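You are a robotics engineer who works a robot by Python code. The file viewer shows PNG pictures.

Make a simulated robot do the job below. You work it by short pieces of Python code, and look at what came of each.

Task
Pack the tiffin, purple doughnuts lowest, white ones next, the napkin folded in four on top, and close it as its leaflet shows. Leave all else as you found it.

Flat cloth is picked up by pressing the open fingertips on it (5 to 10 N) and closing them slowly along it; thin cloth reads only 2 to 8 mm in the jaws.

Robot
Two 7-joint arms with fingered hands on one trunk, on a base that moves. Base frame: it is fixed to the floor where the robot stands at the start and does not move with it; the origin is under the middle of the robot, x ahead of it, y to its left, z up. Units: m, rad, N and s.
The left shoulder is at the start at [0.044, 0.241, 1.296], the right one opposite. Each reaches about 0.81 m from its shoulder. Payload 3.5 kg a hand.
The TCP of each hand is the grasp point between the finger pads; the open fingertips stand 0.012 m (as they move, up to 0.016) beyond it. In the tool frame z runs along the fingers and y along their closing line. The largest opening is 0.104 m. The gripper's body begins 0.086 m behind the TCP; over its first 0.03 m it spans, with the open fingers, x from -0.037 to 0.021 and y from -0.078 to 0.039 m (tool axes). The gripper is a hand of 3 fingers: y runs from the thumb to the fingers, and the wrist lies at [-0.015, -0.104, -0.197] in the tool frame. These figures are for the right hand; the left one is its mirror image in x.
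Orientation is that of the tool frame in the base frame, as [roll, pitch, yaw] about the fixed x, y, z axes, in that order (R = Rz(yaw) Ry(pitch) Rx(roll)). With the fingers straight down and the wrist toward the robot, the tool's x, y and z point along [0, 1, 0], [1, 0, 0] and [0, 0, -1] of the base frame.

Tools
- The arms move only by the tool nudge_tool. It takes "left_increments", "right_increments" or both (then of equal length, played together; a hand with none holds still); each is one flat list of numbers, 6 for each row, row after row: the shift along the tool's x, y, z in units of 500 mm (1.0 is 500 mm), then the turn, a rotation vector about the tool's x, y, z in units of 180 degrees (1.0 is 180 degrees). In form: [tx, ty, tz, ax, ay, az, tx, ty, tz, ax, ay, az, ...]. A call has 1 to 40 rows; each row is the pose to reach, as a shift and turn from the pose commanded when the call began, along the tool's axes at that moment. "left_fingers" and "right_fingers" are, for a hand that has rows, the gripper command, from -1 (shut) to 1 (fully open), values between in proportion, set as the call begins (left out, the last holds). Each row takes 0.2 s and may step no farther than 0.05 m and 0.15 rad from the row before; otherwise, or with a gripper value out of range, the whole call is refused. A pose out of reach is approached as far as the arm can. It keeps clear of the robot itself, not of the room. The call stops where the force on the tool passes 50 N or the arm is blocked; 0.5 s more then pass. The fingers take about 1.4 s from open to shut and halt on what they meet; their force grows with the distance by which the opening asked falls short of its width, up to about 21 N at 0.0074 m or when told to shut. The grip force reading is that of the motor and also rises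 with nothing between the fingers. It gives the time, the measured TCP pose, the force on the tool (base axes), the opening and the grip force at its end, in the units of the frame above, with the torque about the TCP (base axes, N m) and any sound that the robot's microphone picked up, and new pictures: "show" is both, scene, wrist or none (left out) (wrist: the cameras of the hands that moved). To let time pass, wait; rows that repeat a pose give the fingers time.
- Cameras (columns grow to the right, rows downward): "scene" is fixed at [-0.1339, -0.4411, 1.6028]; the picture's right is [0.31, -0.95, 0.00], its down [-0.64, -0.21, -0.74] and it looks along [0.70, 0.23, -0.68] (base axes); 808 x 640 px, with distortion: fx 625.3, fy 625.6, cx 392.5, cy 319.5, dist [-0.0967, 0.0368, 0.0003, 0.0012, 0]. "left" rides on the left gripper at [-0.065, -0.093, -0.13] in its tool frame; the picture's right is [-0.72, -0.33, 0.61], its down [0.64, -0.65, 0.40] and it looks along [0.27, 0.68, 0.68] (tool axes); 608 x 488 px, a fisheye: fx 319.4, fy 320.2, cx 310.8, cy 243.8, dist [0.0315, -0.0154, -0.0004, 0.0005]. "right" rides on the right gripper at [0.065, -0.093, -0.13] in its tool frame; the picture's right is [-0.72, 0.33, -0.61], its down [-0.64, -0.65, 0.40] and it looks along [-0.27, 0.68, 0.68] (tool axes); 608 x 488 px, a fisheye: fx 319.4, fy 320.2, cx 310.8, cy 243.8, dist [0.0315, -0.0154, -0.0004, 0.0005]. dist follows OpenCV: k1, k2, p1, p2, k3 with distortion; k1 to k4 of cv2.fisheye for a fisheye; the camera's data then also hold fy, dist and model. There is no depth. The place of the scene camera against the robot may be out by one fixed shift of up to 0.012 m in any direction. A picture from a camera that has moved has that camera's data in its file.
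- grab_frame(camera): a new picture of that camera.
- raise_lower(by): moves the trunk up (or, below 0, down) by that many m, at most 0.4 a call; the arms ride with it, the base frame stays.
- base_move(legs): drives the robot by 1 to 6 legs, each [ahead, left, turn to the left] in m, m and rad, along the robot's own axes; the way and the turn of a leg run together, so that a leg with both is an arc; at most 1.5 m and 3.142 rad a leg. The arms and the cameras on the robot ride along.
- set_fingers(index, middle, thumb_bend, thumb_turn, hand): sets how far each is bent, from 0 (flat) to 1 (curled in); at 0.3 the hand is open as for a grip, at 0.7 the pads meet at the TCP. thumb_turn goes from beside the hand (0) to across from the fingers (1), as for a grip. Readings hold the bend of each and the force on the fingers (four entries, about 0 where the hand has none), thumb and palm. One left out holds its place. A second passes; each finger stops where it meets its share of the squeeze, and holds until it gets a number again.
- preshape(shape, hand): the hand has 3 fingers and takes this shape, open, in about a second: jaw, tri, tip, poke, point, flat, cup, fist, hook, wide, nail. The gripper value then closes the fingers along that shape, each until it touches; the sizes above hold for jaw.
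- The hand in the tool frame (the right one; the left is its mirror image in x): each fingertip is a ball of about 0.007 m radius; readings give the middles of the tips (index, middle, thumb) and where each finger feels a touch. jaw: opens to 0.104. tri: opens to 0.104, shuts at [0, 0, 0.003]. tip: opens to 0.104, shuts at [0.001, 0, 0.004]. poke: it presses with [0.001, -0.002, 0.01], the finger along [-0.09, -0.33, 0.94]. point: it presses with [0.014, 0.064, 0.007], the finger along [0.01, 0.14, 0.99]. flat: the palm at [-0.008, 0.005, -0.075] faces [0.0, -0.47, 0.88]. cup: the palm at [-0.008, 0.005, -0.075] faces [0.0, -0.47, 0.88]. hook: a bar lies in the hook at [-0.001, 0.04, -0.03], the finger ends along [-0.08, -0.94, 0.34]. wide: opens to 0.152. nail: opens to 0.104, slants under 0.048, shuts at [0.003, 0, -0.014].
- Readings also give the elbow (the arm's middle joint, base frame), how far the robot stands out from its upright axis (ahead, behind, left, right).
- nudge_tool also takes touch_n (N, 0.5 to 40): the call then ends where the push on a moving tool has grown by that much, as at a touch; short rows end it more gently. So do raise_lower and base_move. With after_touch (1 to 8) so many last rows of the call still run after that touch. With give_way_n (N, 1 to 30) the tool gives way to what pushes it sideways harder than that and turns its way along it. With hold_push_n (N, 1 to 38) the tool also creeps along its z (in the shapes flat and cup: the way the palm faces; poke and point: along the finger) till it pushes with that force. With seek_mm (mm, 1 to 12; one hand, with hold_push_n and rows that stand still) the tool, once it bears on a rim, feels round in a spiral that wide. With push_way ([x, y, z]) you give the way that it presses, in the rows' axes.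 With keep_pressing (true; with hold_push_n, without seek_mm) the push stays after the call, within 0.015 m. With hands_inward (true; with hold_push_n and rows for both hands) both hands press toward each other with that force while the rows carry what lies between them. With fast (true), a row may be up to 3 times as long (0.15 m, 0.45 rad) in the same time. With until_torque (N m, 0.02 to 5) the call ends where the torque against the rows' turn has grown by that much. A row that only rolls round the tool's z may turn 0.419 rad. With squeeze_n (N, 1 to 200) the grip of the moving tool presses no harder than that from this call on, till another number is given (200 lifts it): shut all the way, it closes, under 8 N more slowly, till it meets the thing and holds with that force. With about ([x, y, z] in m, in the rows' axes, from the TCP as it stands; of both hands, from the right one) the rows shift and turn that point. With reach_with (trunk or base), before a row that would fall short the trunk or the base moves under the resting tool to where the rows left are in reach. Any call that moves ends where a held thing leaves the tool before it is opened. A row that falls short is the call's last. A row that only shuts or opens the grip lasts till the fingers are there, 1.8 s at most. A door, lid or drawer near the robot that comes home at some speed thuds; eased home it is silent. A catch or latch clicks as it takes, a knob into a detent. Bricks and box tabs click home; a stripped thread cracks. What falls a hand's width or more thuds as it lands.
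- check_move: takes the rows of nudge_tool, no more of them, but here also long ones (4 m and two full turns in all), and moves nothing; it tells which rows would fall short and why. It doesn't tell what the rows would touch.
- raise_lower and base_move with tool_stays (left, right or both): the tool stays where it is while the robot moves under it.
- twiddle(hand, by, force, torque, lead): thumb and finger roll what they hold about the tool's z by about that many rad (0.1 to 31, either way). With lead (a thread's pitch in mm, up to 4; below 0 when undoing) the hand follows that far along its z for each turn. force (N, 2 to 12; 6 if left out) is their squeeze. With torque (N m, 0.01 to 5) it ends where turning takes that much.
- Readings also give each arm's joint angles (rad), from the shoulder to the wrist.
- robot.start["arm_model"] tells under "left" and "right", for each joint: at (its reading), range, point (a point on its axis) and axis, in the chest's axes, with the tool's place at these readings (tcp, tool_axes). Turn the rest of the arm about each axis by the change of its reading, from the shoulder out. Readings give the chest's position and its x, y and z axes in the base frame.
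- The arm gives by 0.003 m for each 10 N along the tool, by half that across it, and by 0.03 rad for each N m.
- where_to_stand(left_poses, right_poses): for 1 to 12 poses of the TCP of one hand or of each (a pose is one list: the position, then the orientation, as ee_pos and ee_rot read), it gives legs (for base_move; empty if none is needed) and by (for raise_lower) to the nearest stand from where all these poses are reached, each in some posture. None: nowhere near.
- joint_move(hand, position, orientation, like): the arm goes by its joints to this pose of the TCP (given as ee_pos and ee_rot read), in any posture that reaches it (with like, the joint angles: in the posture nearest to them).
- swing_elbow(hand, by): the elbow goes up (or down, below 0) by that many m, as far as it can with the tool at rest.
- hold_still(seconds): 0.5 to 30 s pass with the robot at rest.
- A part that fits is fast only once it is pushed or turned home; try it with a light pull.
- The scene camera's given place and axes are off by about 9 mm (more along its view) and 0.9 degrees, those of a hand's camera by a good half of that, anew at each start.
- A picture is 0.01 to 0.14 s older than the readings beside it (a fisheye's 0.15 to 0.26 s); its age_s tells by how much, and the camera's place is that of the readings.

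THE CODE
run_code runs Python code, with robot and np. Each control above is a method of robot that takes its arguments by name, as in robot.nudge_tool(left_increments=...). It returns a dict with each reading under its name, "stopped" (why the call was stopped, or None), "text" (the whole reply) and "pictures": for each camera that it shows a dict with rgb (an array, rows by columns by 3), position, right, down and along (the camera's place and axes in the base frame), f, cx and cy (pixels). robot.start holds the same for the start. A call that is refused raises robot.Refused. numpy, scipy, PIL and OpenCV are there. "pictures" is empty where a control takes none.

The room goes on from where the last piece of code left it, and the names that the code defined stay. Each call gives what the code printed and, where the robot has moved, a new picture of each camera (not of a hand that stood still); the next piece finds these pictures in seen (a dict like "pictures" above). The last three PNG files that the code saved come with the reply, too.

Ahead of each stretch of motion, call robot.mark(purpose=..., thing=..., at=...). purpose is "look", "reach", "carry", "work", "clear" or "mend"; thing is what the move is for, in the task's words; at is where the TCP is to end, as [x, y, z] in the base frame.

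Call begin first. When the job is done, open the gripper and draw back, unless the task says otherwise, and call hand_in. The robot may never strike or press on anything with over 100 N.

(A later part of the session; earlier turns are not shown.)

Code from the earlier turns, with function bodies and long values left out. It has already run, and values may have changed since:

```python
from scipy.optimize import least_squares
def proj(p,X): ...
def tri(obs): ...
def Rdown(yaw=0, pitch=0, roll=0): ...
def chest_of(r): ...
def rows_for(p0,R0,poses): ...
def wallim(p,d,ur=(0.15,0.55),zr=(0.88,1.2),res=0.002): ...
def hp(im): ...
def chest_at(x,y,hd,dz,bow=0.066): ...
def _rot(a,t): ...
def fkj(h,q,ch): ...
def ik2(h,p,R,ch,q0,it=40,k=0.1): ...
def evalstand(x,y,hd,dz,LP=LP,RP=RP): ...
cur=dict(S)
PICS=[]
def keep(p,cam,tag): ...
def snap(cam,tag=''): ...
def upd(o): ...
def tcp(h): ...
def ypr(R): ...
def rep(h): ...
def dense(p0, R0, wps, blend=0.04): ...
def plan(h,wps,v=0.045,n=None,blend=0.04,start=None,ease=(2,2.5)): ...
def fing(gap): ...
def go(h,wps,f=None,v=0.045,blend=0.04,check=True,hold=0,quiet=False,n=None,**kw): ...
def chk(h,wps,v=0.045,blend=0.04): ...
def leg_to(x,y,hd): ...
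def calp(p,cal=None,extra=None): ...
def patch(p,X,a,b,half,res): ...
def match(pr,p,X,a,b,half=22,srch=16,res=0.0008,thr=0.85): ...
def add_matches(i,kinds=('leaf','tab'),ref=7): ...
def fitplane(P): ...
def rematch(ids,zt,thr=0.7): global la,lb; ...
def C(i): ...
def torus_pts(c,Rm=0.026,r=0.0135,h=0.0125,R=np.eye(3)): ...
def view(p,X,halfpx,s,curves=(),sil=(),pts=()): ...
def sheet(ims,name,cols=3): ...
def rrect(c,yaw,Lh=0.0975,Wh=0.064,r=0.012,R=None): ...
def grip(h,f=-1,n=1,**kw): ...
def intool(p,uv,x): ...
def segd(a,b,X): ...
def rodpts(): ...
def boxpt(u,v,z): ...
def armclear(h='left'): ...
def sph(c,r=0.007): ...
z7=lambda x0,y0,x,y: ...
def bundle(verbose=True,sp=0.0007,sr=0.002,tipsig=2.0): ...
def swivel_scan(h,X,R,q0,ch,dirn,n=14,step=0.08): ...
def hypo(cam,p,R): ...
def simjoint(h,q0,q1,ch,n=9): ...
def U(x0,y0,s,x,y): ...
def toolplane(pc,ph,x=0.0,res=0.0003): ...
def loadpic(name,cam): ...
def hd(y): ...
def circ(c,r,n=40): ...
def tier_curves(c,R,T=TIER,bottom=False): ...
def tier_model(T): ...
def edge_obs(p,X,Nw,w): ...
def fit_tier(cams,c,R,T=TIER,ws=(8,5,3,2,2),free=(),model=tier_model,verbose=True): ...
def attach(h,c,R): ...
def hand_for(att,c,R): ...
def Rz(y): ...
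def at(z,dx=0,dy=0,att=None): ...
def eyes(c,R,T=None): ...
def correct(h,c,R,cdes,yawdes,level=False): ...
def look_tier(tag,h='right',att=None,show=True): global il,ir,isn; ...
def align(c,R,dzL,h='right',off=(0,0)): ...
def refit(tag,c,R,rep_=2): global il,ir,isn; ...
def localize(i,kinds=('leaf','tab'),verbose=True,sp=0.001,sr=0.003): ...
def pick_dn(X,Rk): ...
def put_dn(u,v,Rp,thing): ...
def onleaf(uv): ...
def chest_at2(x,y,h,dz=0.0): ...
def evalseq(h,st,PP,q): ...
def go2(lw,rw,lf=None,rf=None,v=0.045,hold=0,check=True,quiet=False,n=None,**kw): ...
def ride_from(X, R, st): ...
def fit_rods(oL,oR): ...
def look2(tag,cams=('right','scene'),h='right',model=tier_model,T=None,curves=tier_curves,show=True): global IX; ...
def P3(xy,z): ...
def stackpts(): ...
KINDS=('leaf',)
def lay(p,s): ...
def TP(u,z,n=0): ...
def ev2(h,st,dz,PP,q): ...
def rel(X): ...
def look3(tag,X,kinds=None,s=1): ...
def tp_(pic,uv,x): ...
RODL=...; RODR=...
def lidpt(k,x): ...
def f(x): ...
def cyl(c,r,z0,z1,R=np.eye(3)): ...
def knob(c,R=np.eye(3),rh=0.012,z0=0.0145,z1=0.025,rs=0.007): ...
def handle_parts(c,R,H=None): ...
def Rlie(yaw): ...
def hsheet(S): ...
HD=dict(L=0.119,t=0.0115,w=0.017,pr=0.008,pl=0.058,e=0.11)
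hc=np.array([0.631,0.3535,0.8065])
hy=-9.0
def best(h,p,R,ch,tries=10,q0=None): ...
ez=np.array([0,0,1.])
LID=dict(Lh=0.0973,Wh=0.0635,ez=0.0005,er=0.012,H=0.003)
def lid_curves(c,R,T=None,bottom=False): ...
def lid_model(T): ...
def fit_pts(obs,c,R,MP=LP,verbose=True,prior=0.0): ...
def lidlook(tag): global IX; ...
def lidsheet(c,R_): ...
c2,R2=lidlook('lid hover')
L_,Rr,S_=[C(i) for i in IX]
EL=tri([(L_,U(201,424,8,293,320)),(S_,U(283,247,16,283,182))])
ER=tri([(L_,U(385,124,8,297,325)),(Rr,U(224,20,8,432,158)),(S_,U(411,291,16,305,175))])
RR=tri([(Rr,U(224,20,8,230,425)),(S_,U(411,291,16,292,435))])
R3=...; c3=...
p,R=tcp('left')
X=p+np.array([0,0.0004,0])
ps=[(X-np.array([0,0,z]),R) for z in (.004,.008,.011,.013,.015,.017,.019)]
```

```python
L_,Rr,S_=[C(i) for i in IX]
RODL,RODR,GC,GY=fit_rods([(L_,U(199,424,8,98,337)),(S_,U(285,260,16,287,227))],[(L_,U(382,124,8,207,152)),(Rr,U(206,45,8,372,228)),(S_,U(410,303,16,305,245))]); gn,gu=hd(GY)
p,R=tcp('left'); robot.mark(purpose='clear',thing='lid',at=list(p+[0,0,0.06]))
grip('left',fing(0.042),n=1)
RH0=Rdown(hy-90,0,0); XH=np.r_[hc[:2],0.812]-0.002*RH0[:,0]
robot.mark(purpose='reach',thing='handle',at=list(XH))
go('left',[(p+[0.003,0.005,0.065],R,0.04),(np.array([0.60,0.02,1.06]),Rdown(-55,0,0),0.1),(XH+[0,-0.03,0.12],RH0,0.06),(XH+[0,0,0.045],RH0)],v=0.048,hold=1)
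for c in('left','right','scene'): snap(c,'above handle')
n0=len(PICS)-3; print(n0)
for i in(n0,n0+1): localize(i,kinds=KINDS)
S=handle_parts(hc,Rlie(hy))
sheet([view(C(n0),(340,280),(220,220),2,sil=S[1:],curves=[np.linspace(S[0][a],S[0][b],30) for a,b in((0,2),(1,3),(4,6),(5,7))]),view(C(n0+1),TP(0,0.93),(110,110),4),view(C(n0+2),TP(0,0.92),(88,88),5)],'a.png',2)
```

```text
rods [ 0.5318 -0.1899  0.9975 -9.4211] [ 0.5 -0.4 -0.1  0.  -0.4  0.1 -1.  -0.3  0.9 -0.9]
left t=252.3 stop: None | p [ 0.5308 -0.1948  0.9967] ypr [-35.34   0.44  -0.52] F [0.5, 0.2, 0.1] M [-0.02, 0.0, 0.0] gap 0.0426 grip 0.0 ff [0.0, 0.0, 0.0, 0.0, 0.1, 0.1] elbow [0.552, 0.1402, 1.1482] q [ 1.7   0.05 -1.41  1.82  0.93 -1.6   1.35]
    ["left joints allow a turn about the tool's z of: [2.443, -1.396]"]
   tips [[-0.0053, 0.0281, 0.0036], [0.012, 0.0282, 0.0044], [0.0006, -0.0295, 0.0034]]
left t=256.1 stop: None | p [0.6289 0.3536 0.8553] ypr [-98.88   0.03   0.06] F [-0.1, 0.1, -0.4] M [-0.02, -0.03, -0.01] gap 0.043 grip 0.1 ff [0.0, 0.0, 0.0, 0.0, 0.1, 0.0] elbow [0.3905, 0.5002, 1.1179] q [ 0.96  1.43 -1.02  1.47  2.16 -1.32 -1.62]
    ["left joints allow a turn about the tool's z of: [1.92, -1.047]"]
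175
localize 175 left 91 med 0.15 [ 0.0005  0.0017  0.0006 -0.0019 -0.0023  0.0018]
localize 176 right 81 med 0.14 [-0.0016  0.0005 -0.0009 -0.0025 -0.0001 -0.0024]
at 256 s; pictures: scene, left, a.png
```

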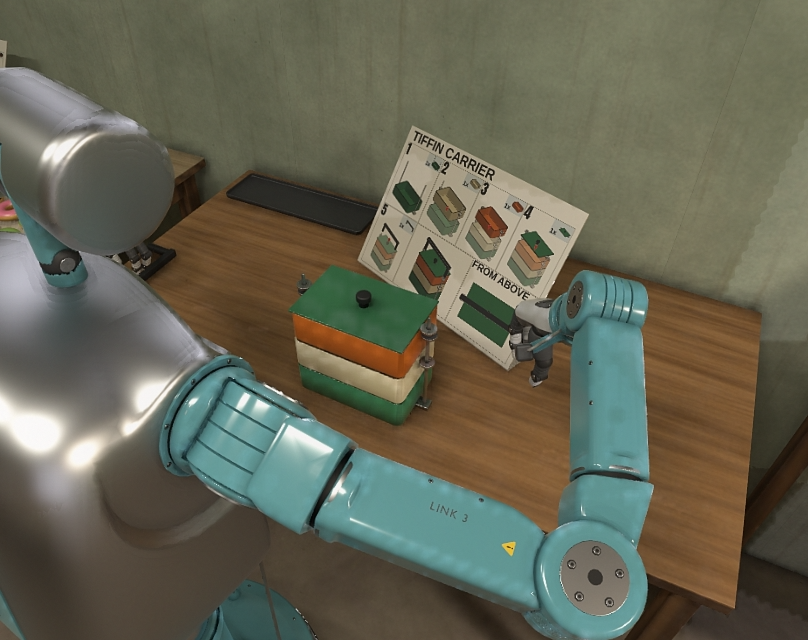

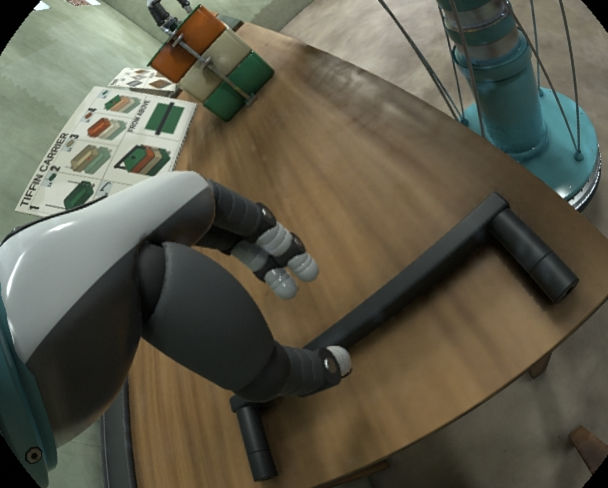

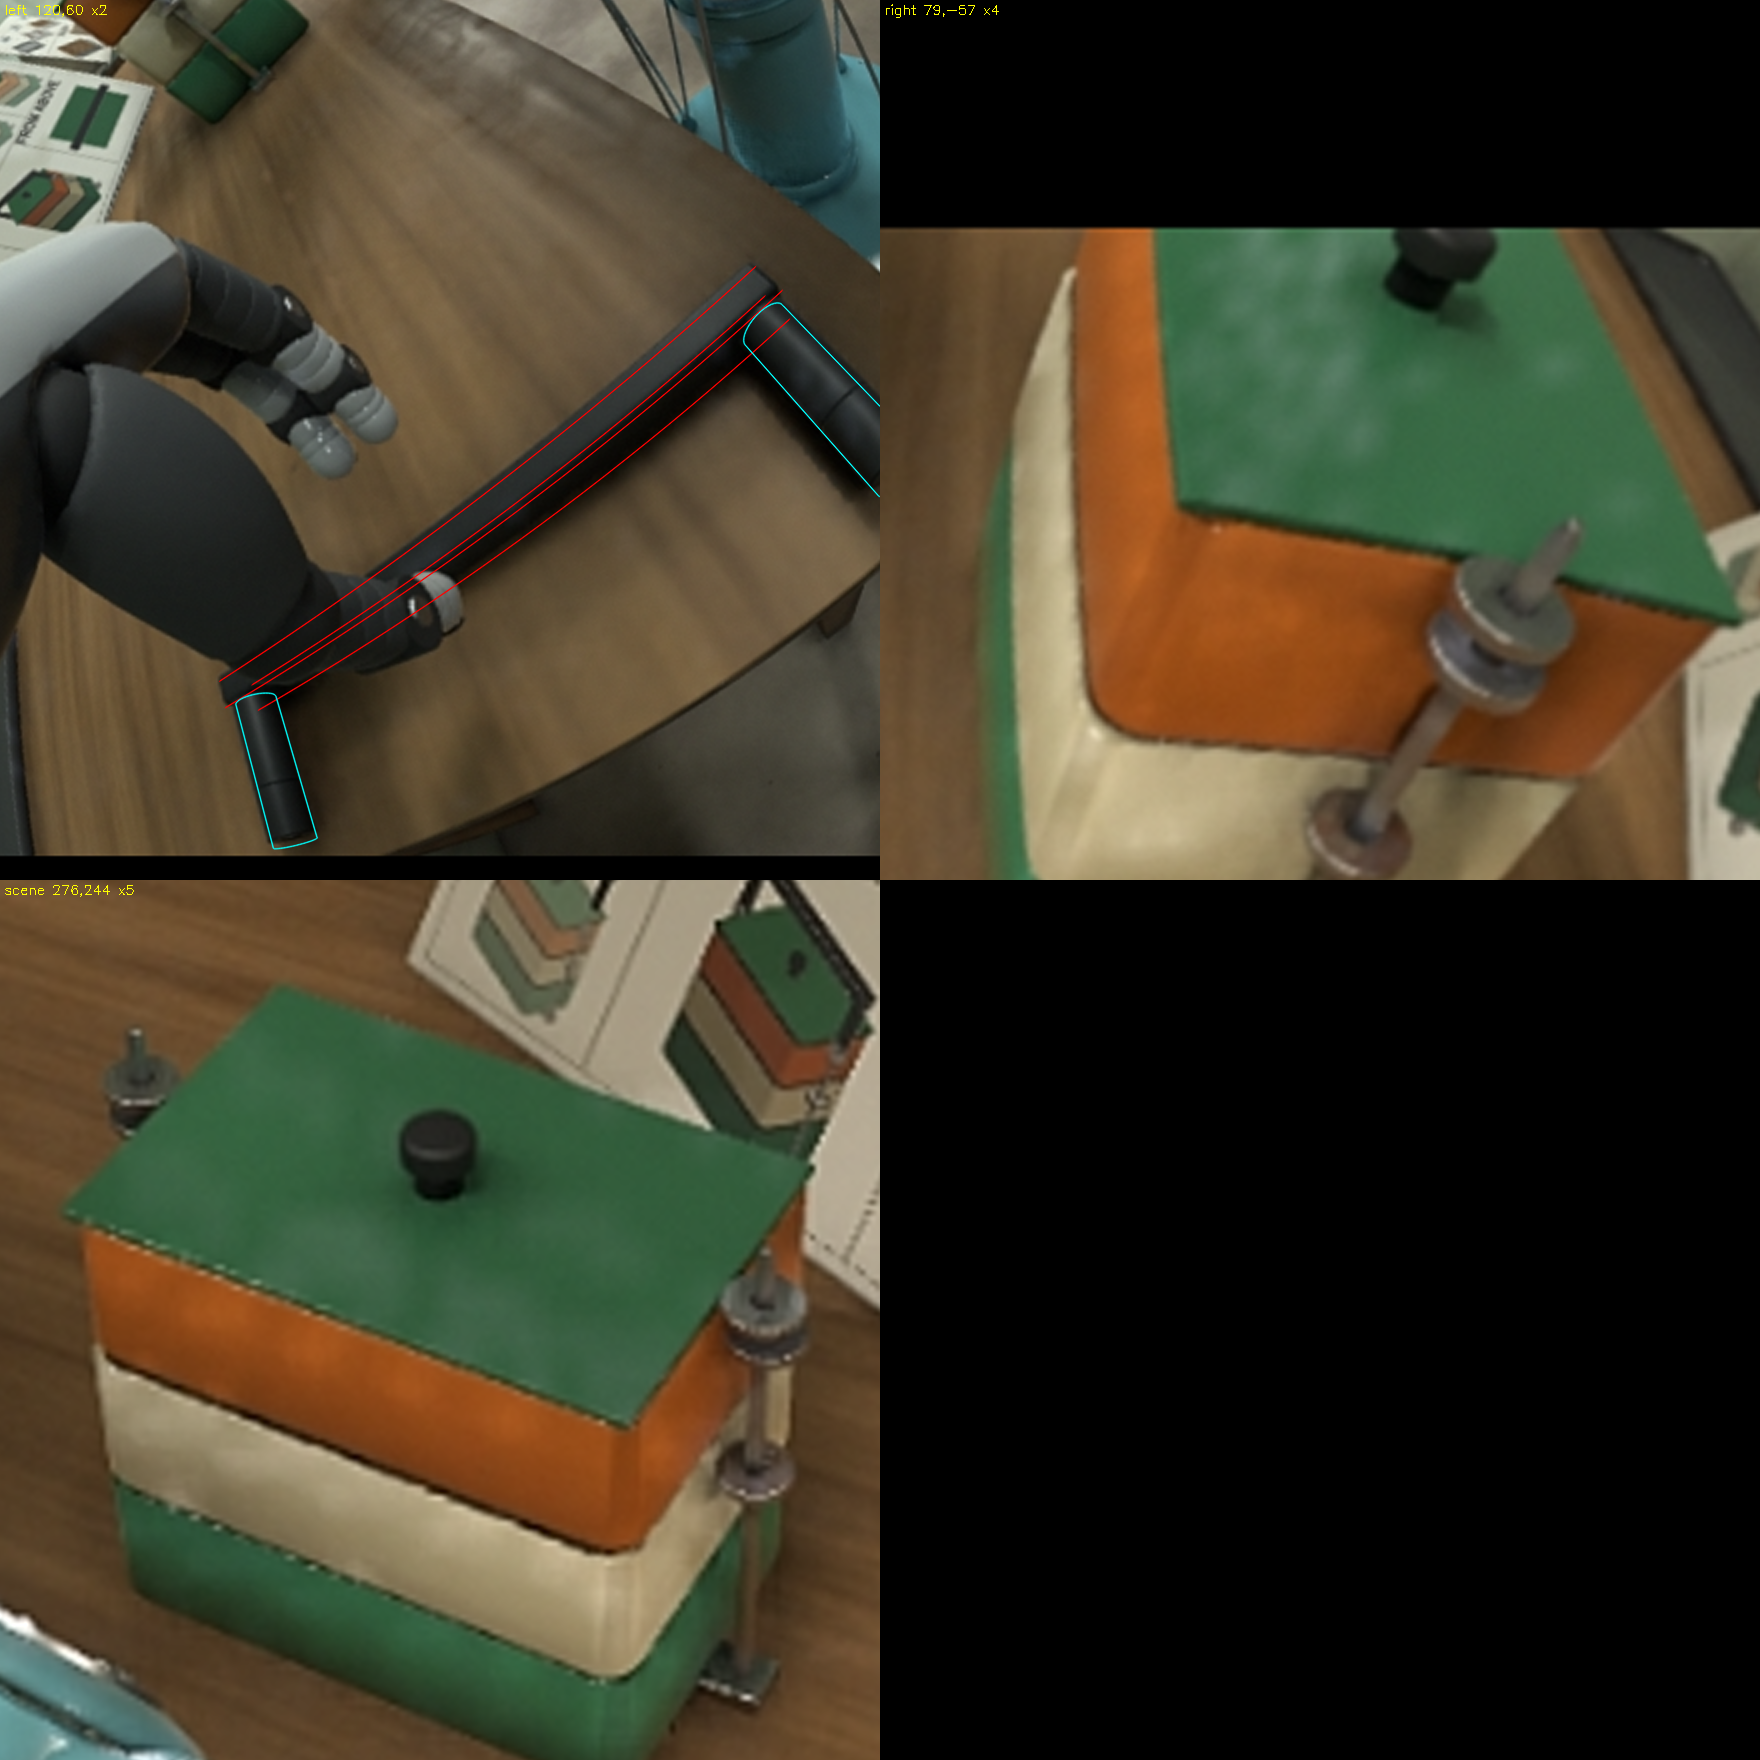

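```python
def hcurves(c,R,H=None):
    H=H or HD; cs=[]
    B=np.array([[a*H['w']/2,b*H['L'],d*H['t']/2] for a in(-1,1) for b in(-1,1) for d in(-1,1)])
    for a,b in((0,2),(1,3),(4,6),(5,7),(0,1),(2,3),(4,5),(6,7),(0,4),(1,5),(2,6),(3,7)): cs.append(np.linspace(B[a],B[b],20))
    for s in(1,-1):
        for z,r in((-H['t']/2-H['pl'],H['pr']),(-H['t']/2-H['pl']+0.02,H['pr']),(-H['t']/2-H['pl'],0.003)): cs.append(circ((0,s*H['e'],z),r))
    return [np.array(c)+x@R.T for x in cs]
i=175; cvh=hcurves(hc,Rlie(hy))
sheet([view(C(i),(530,245),(65,65),7,sil=S[1:],curves=cvh),view(C(i),(255,432),(52,52),8.75,sil=S[1:],curves=cvh),view(C(i),(530,245),(65,65),7),view(C(i),(255,432),(52,52),8.75)],'a.png',2)
```

```text
at 256 s; pictures: a.png
```

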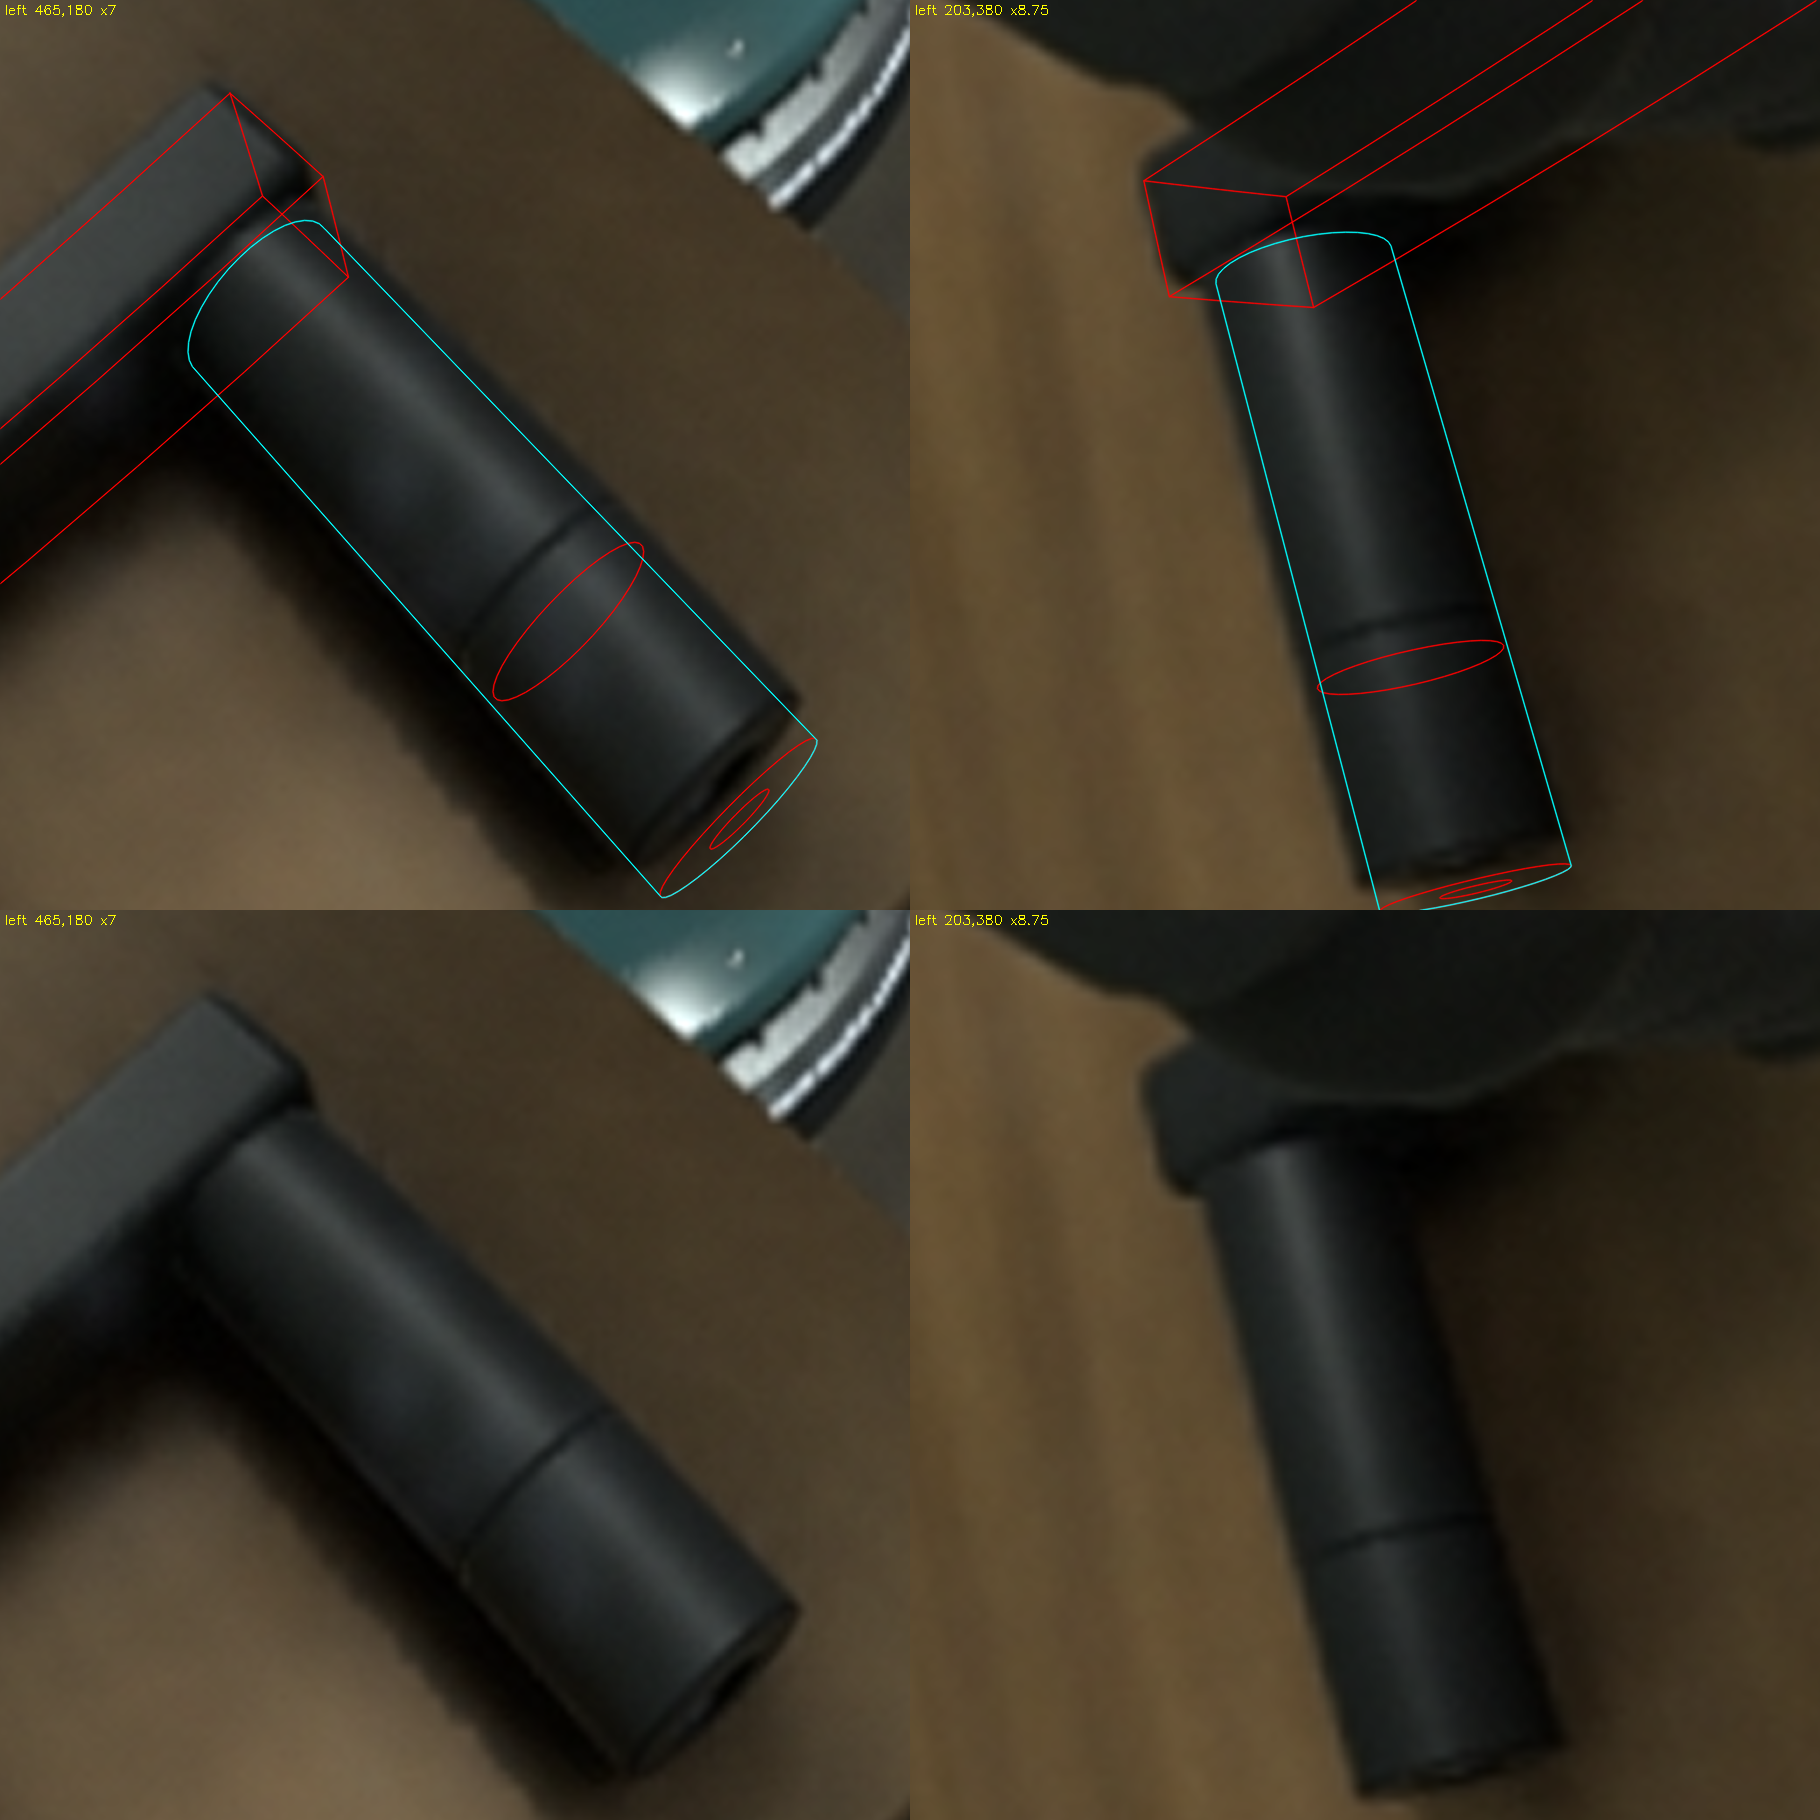

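```python
def hp(H):
    d={}
    for nm,s in(('R',-1),('L',1)):   # lying: -y is the near end, which becomes the right end
        d['S'+nm]=(0,s*H['e'],-H['t']/2-H['pl']); d['G'+nm]=(0,s*H['e'],-H['t']/2-H['pl']+H['g'])
        for a,an in((-1,'n'),(1,'f')):
            d['T'+an+nm]=(a*H['w']/2,s*H['L'],H['t']/2); d['B'+an+nm]=(a*H['w']/2,s*H['L'],-H['t']/2)
    return d
print(Rlie(hy).round(2))
A_=C(175); B_=C(3)
ob=[(A_,'SR',U(465,180,7,715,778)),(A_,'SL',U(203,380,8.75,552,862)),(A_,'TnR',U(465,180,7,209,80)),(A_,'BnR',U(465,180,7,305,168)),(A_,'TnL',U(203,380,8.75,229,168)),(A_,'BnL',U(203,380,8.75,256,286)),(A_,'GR',U(465,180,7,532,582)),(A_,'GL',U(203,380,8.75,490,630)),
    (B_,'SL',U(382,150,8.5,122,383)),(B_,'SR',U(406,289,8.5,62,377))]
def f(x):
    H=dict(HD,pl=x[4],t=x[5],w=x[6],L=x[7],g=x[8]); M=hp(H); R=Rlie(x[3])
    return np.r_[np.concatenate([proj(p,x[:3]+R@np.array(M[k]))-np.array(uv) for p,k,uv in ob]),(x[2]-x[6]/2-0.7985)*1000]
s=least_squares(f,np.r_[hc,hy,0.056,0.012,0.018,0.119,0.02],x_scale=[.001]*3+[.5]+[.001]*5); print(s.x.round(4),s.fun.round(1))
```

```text
[[ 0.    0.99 -0.16]
 [ 0.   -0.16 -0.99]
 [-1.    0.   -0.  ]]
[ 0.6308  0.3524  0.8072 -8.7914  0.0561  0.0119  0.0172  0.1183  0.021 ] [ 0.1  0.6  0.2  0.1 -0.1  0.1 -0.  -0.2  0.  -0.  -0.   0.2  0.5 -0.4 -0.5  0.1  0.7  0.1  1.  -0.4  0.1]
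at 256 s; pictures: none, as the robot has not moved
```

```python
hc=s.x[:3].copy(); hy=s.x[3]; HD=dict(HD,pl=0.056,t=0.012,w=0.0172,L=0.1183,g=0.021); HP=hp(HD)
RH0=Rdown(hy-90,0,0); XH=np.r_[hc[:2],0.8122]-0.002*RH0[:,0]
p,R=tcp('left'); ps=[(XH+[0,0,z],RH0) for z in(0.034,0.02,0.009,0.003,0.0)]
o=upd(robot.nudge_tool(left_increments=rows_for(p,R,ps))); rep('left')
grip('left',-1,n=3,squeeze_n=200); print(cur['left_touch'])
snap('left','handle grip'); i=len(PICS)-1; localize(i,kinds=KINDS)
sheet([view(C(i),(400,270),(210,215),2.1,sil=handle_parts(hc,Rlie(hy))[1:],curves=hcurves(hc,Rlie(hy))),view(C(i),(310,310),(45,45),10)],'a.png',2)
```

```text
left t=257.4 stop: None | p [0.6289 0.3529 0.8122] ypr [-99.     0.03   0.06] F [0.2, -0.9, 0.4] M [-0.01, 0.0, 0.03] gap 0.043 grip 0.0 ff [0.1, 0.1, 0.0, 0.0, 0.0, 0.0] elbow [0.4024, 0.4951, 1.1059] q [ 0.99  1.38 -1.16  1.4   2.18 -1.23 -1.7 ]
    ["left joints allow a turn about the tool's z of: [1.92, -0.873]"]
left t=259.8 stop: None | p [0.629  0.3529 0.8125] ypr [-98.88   0.03   0.11] F [-0.1, -0.3, 0.8] M [-0.01, -0.01, -0.02] gap 0.007 grip 20.9 ff [12.2, 9.3, 0.0, 0.0, 21.7, 0.0] elbow [0.4024, 0.4951, 1.1059] q [ 0.99  1.38 -1.16  1.4   2.18 -1.23 -1.7 ]
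    ["left joints allow a turn about the tool's z of: [1.92, -0.873]"]
   tips [[-0.007, 0.0092, 0.0041], [0.0108, 0.0085, 0.005], [-0.0009, -0.0144, 0.0027]]
[[-0.0066, 0.0057, 0.0037], [0.0101, 0.005, 0.0038], [-0.001, -0.0089, 0.0029]]
localize 178 left 100 med 0.14 [ 0.0006  0.0018 -0.0007  0.0022 -0.0004  0.0013]
at 260 s; pictures: scene, left, a.png
```

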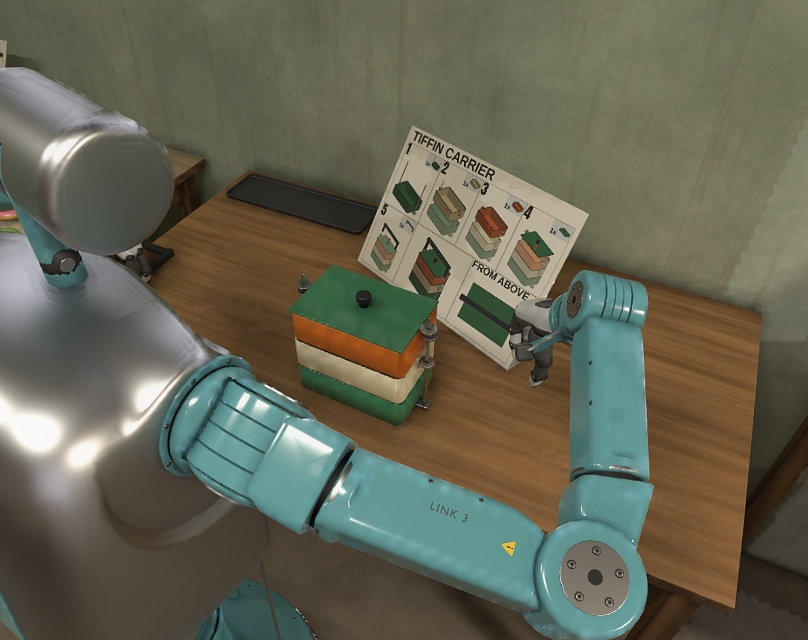

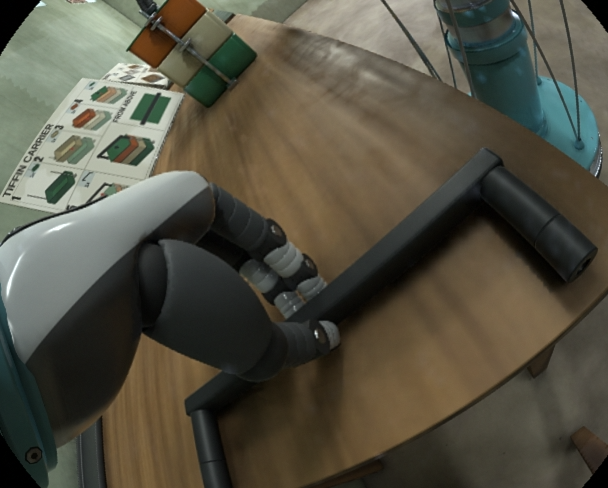

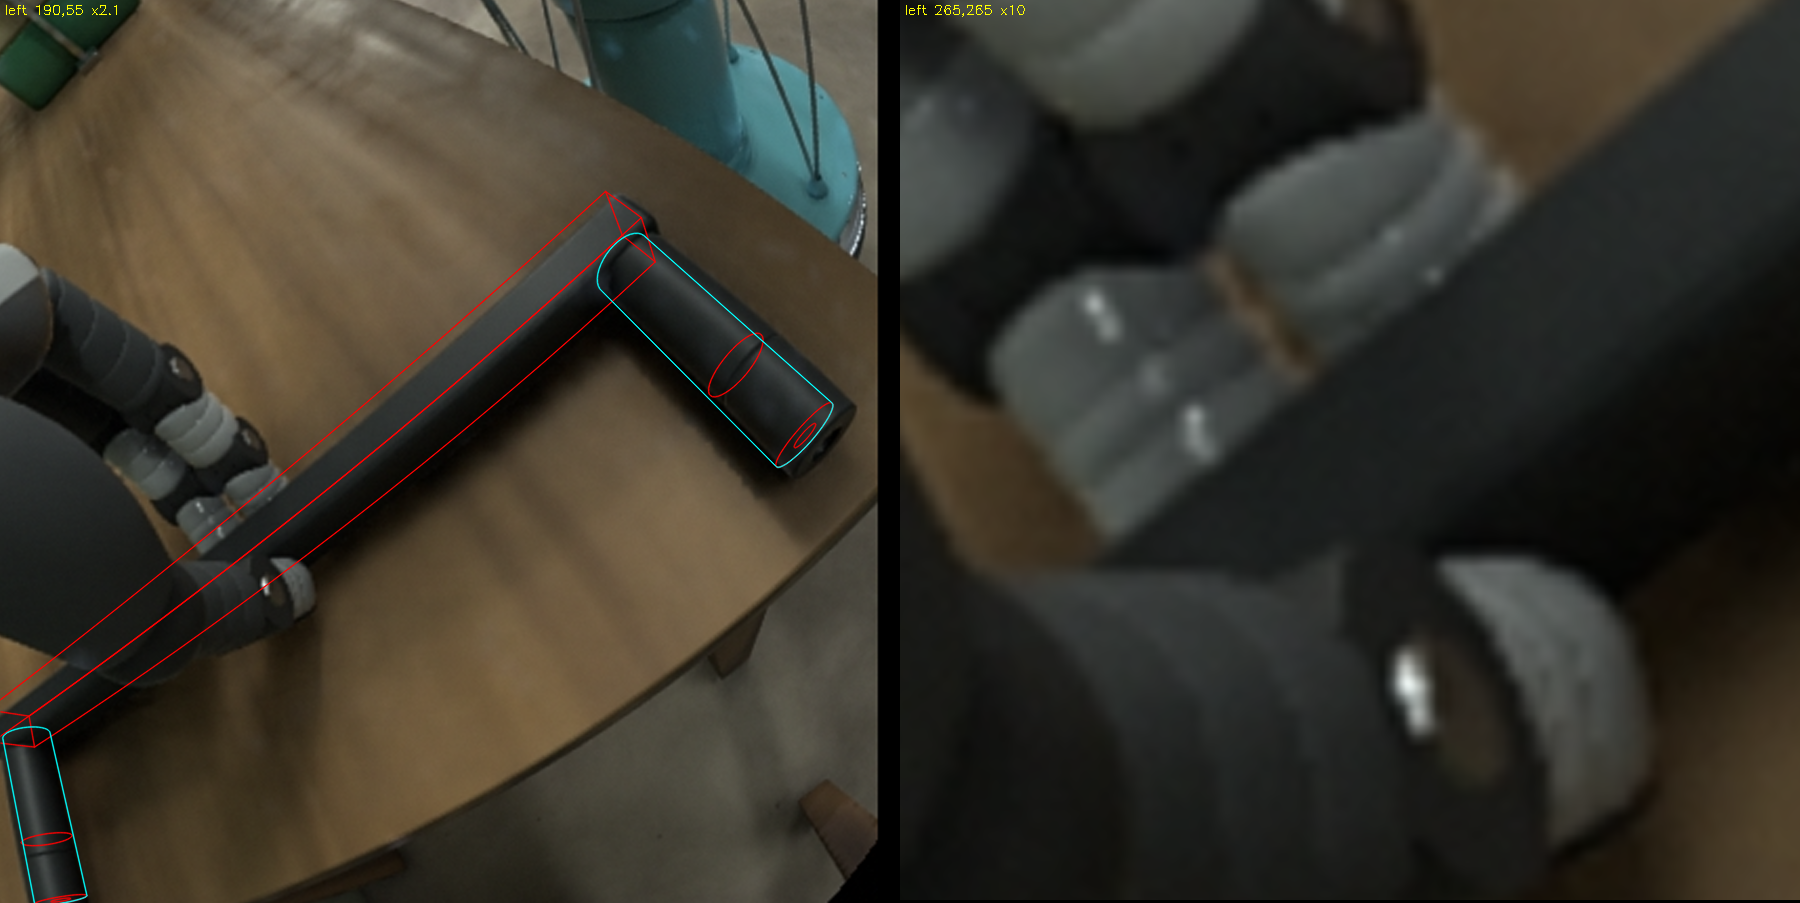

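```python
p,R=tcp('left'); ST=(0.0,-0.1,-10.0)
RF=np.c_[gu,ez,gn]; _,RFp=ride_from(TP(0,1.1),RF,ST); print(ypr(RFp)); yF=np.degrees(np.arctan2(RFp[1,2],RFp[0,2])); print(yF)
paths=dict(
 a=[(p+[0,0,0.05],R,0.03),(np.array([0.66,0.30,0.94]),Rdown(-75,10,0),0.08),(np.array([0.70,0.22,1.02]),Rdown(-35,45,0),0.08),(np.array([0.73,0.13,1.10]),RFp)],
 b=[(p+[0,0,0.05],R,0.03),(np.array([0.68,0.28,0.95]),Rdown(-50,5,0),0.08),(np.array([0.72,0.20,1.0]),Rdown(-15,35,0),0.08),(np.array([0.73,0.13,1.10]),RFp)],
 c=[(p+[0,0,0.05],R,0.03),(np.array([0.66,0.27,0.96]),Rdown(-85,40,0),0.08),(np.array([0.69,0.19,1.05]),Rdown(-55,78,0),0.08),(np.array([0.73,0.13,1.10]),RFp)])
ch=chest_of(cur)
for k,w in paths.items():
    print(k,end=' '); chk('left',w); q=np.array(cur['left_joint angles'])
    for j,(a,B) in enumerate(plan('left',w)):
        q,e,m,P=ik2('left',a,B,ch,q)
        if j%3==2: print('   ',j,'e%.3f m%.2f'%(e,m),q.round(2),P[3].round(2),P[5].round(2))
    print('    end',q.round(2),P[3].round(2))
```

```text
solution.py:74: UserWarning: Gimbal lock detected. Setting third angle to zero since it is not possible to uniquely determine all angles.
[-14.32  90.     0.  ]
-14.317964950259363
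a 19 every row is in reach
    2 e0.000 m0.65 [ 0.85  1.47 -0.83  1.55  2.21 -1.24 -1.43] [0.38 0.51 1.13] [0.65 0.45 1.08]
    5 e0.000 m0.45 [ 0.83  1.62 -0.83  1.76  2.41 -0.84 -1.2 ] [0.36 0.52 1.16] [0.62 0.43 1.11]
    8 e0.000 m0.41 [ 1.58  1.72 -1.6   2.02  2.45 -0.35 -1.08] [0.32 0.53 1.16] [0.57 0.41 1.1 ]
    11 e0.000 m0.27 [ 0.96  1.71 -1.15  2.25  2.2   0.35 -0.75] [0.34 0.52 1.17] [0.53 0.35 1.08]
    14 e0.000 m0.21 [ 0.81  1.45 -1.07  2.31  2.14  0.88 -0.99] [0.38 0.51 1.11] [0.52 0.27 1.04]
    17 e0.000 m0.33 [ 0.66  1.07 -0.9   2.18  1.86  1.07 -1.17] [0.42 0.45 1.02] [0.54 0.2  1.  ]
    end [ 0.61  1.01 -0.83  2.16  1.81  1.05 -1.18] [0.41 0.44 1.  ]
b 22 every row is in reach
    2 e0.000 m0.70 [ 0.85  1.48 -0.86  1.57  2.16 -1.21 -1.4 ] [0.38 0.51 1.13] [0.65 0.45 1.08]
    5 e0.000 m0.74 [ 0.8   1.55 -0.75  1.77  2.06 -0.93 -0.88] [0.37 0.51 1.15] [0.63 0.41 1.11]
    8 e0.000 m0.51 [ 0.81  1.61 -0.73  2.    1.66 -0.64 -0.17] [0.36 0.52 1.16] [0.59 0.37 1.13]
    11 e0.000 m0.27 [ 0.81  1.59 -0.79  2.25  0.63 -0.58  0.97] [0.36 0.52 1.16] [0.55 0.31 1.12]
    14 e0.000 m0.13 [ 0.71  1.42 -0.78  2.38 -0.13 -0.91  1.54] [0.39 0.5  1.11] [0.52 0.26 1.08]
    17 e0.000 m0.17 [ 0.47  1.18 -0.64  2.34 -0.76 -0.95  1.7 ] [0.39 0.48 1.04] [0.51 0.23 1.04]
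    20 e0.000 m0.33 [ 0.37  0.85 -0.5   2.18 -1.34 -0.81  1.86] [0.38 0.42 0.95] [0.54 0.2  1.  ]
    end [ 0.37  0.81 -0.48  2.16 -1.41 -0.78  1.89] [0.38 0.42 0.94]
c 20 every row is in reach
    2 e0.000 m0.56 [ 0.77  1.42 -0.76  1.44  2.3  -1.35 -1.62] [0.39 0.5  1.11] [0.66 0.47 1.06]
    5 e0.000 m0.47 [ 0.36  1.06  0.09  1.4   2.2  -1.54 -1.38] [0.38 0.47 1.02] [0.66 0.48 1.05]
    8 e0.000 m0.53 [ 0.32  0.71  0.45  1.56  2.09 -1.47 -1.19] [0.37 0.41 0.94] [0.63 0.46 1.03]
    11 e0.000 m0.72 [ 0.31  0.35  0.62  1.8   1.96 -1.27 -1.12] [0.35 0.33 0.88] [0.59 0.41 1.  ]
    14 e0.000 m0.47 [ 0.25  0.11  0.53  2.04  1.81 -0.85 -1.21] [0.32 0.26 0.86] [0.56 0.33 0.99]
    17 e0.000 m0.35 [ 0.19  0.09  0.19  2.17  1.69 -0.2  -1.46] [0.3  0.25 0.85] [0.54 0.23 0.99]
    end [ 0.22 -0.01  0.14  2.16  1.71 -0.11 -1.65] [0.3  0.22 0.85]
at 260 s; pictures: scene
```

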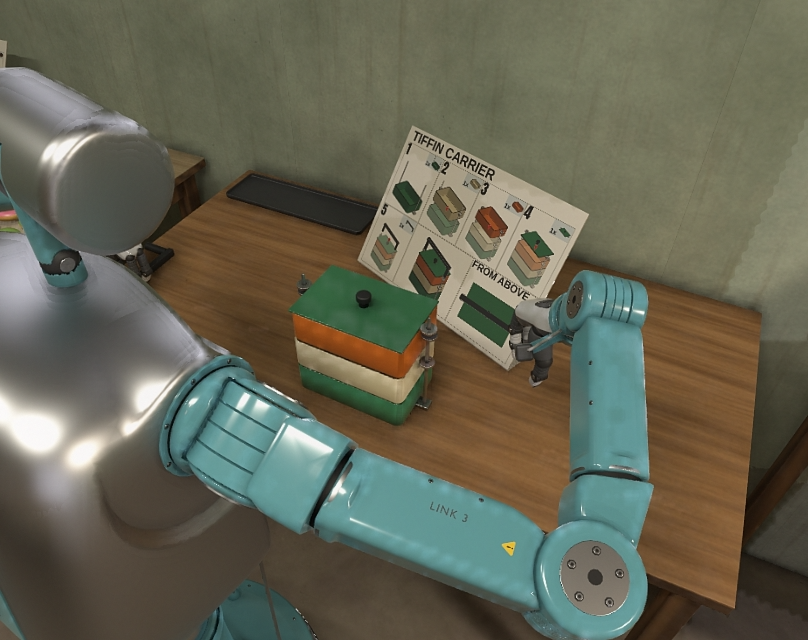

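```python
import warnings; warnings.filterwarnings('ignore')
robot.mark(purpose='carry',thing='handle',at=list(TP(0,1.075)))
p,R=tcp('left'); ATT=(np.array([0.002,-0.002,0.005]),R.T@Rlie(hy))
go('left',[(p+[0.003,-0.006,0.05],R)],v=0.025); print(cur['left_touch'])
snap('left','handle up'); i=len(PICS)-1; p,R=tcp('left'); c,R_=p+R@ATT[0],R@ATT[1]
sheet([view(C(i),(400,270),(210,215),2.1,sil=handle_parts(c,R_)[1:],curves=hcurves(c,R_))],'a.png',1)
```

```text
left t=260.9 stop: None | p [0.6323 0.3479 0.8623] ypr [-98.94   0.09  -0.34] F [0.5, 0.2, -0.6] M [-0.04, 0.01, 0.0] gap 0.0059 grip 21.3 ff [12.2, 9.4, 0.0, 0.0, 21.5, 0.1] elbow [0.3956, 0.4991, 1.1206] q [ 1.06  1.42 -1.1   1.47  2.16 -1.32 -1.59]
    ["left joints allow a turn about the tool's z of: [1.92, -1.047]"]
[[-0.0083, 0.0056, 0.0049], [0.0111, 0.0038, 0.0038], [-0.0009, -0.0092, 0.0028]]
at 261 s; pictures: scene, left, a.png
```

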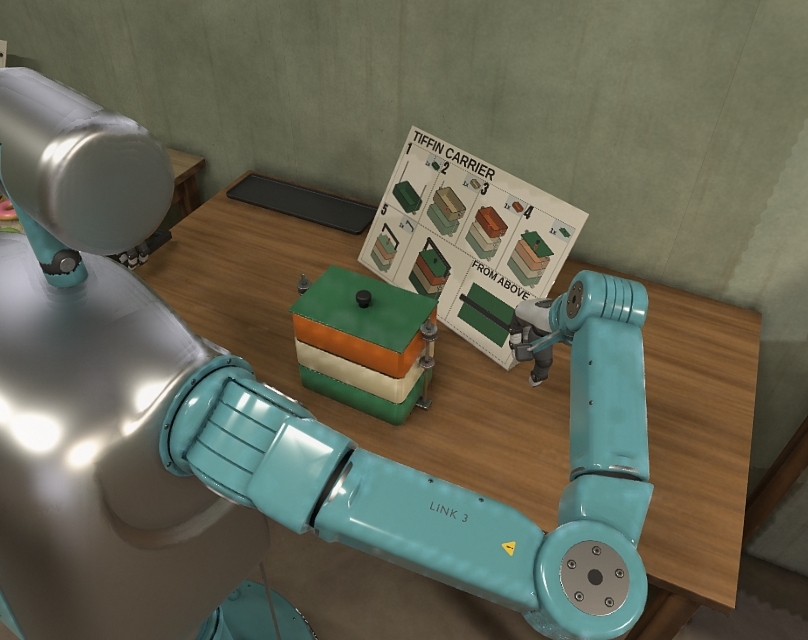

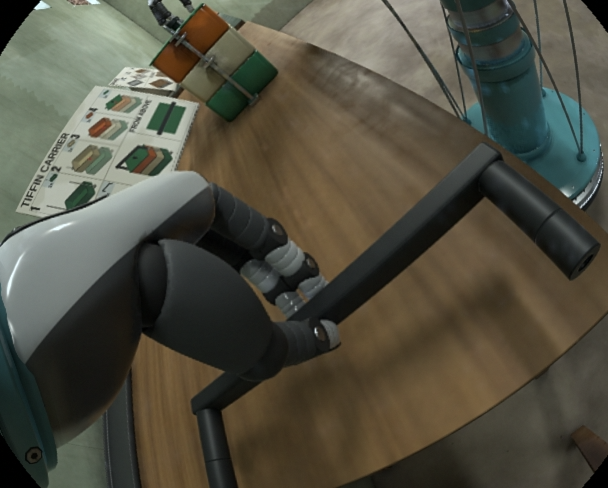

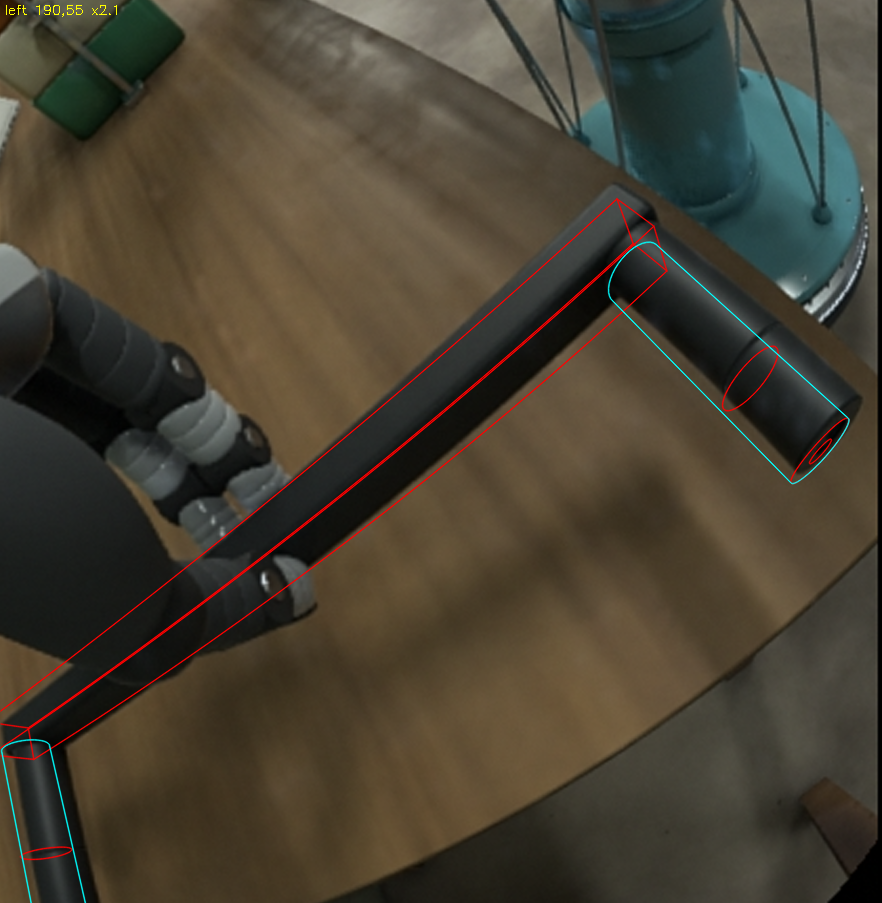

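```python
go('left',paths['a'][1:],v=0.04,hold=1); print(cur['left_touch'])
snap('left','handle upright'); i=len(PICS)-1; p,R=tcp('left'); c,R_=p+R@ATT[0],R@ATT[1]
sheet([view(C(i),(400,270),(210,215),2.1,sil=handle_parts(c,R_)[1:],curves=hcurves(c,R_))],'a.png',1)
q=np.array(cur['left_joint angles'])
for st in[(0.0,-0.1,-10),(0.02,-0.08,-15),(0.03,-0.06,-20),(0.0,-0.06,-15)]:
    ch=chest_at2(*st,dz=-0.06); q2=q.copy(); out=[]
    for X in(TP(0.2,1.1),TP(0.1,1.1),TP(0,1.08),TP(0,1.04),TP(0,1.04,-0.05)):
        q2,e,m,P=ik2('left',X,RF,ch,q2); out.append('e%.3f m%.2f'%(e,m))
    print(st,out,q2.round(2),P[3].round(2),P[5].round(2))
```

```text
left t=265.4 stop: None | p [0.7272 0.1304 1.0994] ypr [ 133.66   89.68 -147.97] F [0.3, -0.3, -0.5] M [-0.01, -0.02, 0.0] gap 0.0064 grip 21.0 ff [11.9, 10.1, 0.0, 0.1, 23.0, 0.0] elbow [0.4823, 0.4356, 1.1198] q [ 1.63  1.08 -2.05  2.16  2.01  1.56 -1.  ]
    ["left joints allow a turn about the tool's z of: [1.571, -3.142]"]
[[-0.0074, 0.005, 0.0047], [0.0095, 0.0043, 0.0044], [-0.0014, -0.0103, 0.0026]]
(0.0, -0.1, -10) ['e0.000 m0.28', 'e0.000 m0.37', 'e0.000 m0.61', 'e0.000 m0.58', 'e0.000 m0.58'] [ 0.47  0.17 -1.11  1.93  1.38  1.1  -1.64] [0.23 0.13 0.87] [ 0.29 -0.13  0.94]
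(0.02, -0.08, -15) ['e0.000 m0.16', 'e0.000 m0.28', 'e0.000 m0.56', 'e0.000 m0.58', 'e0.000 m0.54'] [ 0.39  0.16 -1.08  1.97  1.31  1.13 -1.7 ] [0.25 0.13 0.86] [ 0.29 -0.13  0.94]
(0.03, -0.06, -20) ['e0.000 m0.09', 'e0.000 m0.23', 'e0.000 m0.53', 'e0.000 m0.58', 'e0.000 m0.52'] [ 0.34  0.14 -1.04  1.99  1.26  1.15 -1.74] [0.26 0.13 0.86] [ 0.29 -0.13  0.94]
(0.0, -0.06, -15) ['e0.000 m0.25', 'e0.000 m0.39', 'e0.000 m0.56', 'e0.000 m0.53', 'e0.000 m0.52'] [ 0.47  0.12 -1.08  1.87  1.35  1.14 -1.67] [0.24 0.13 0.87] [ 0.29 -0.13  0.94]
at 265 s; pictures: scene, left, a.png
```

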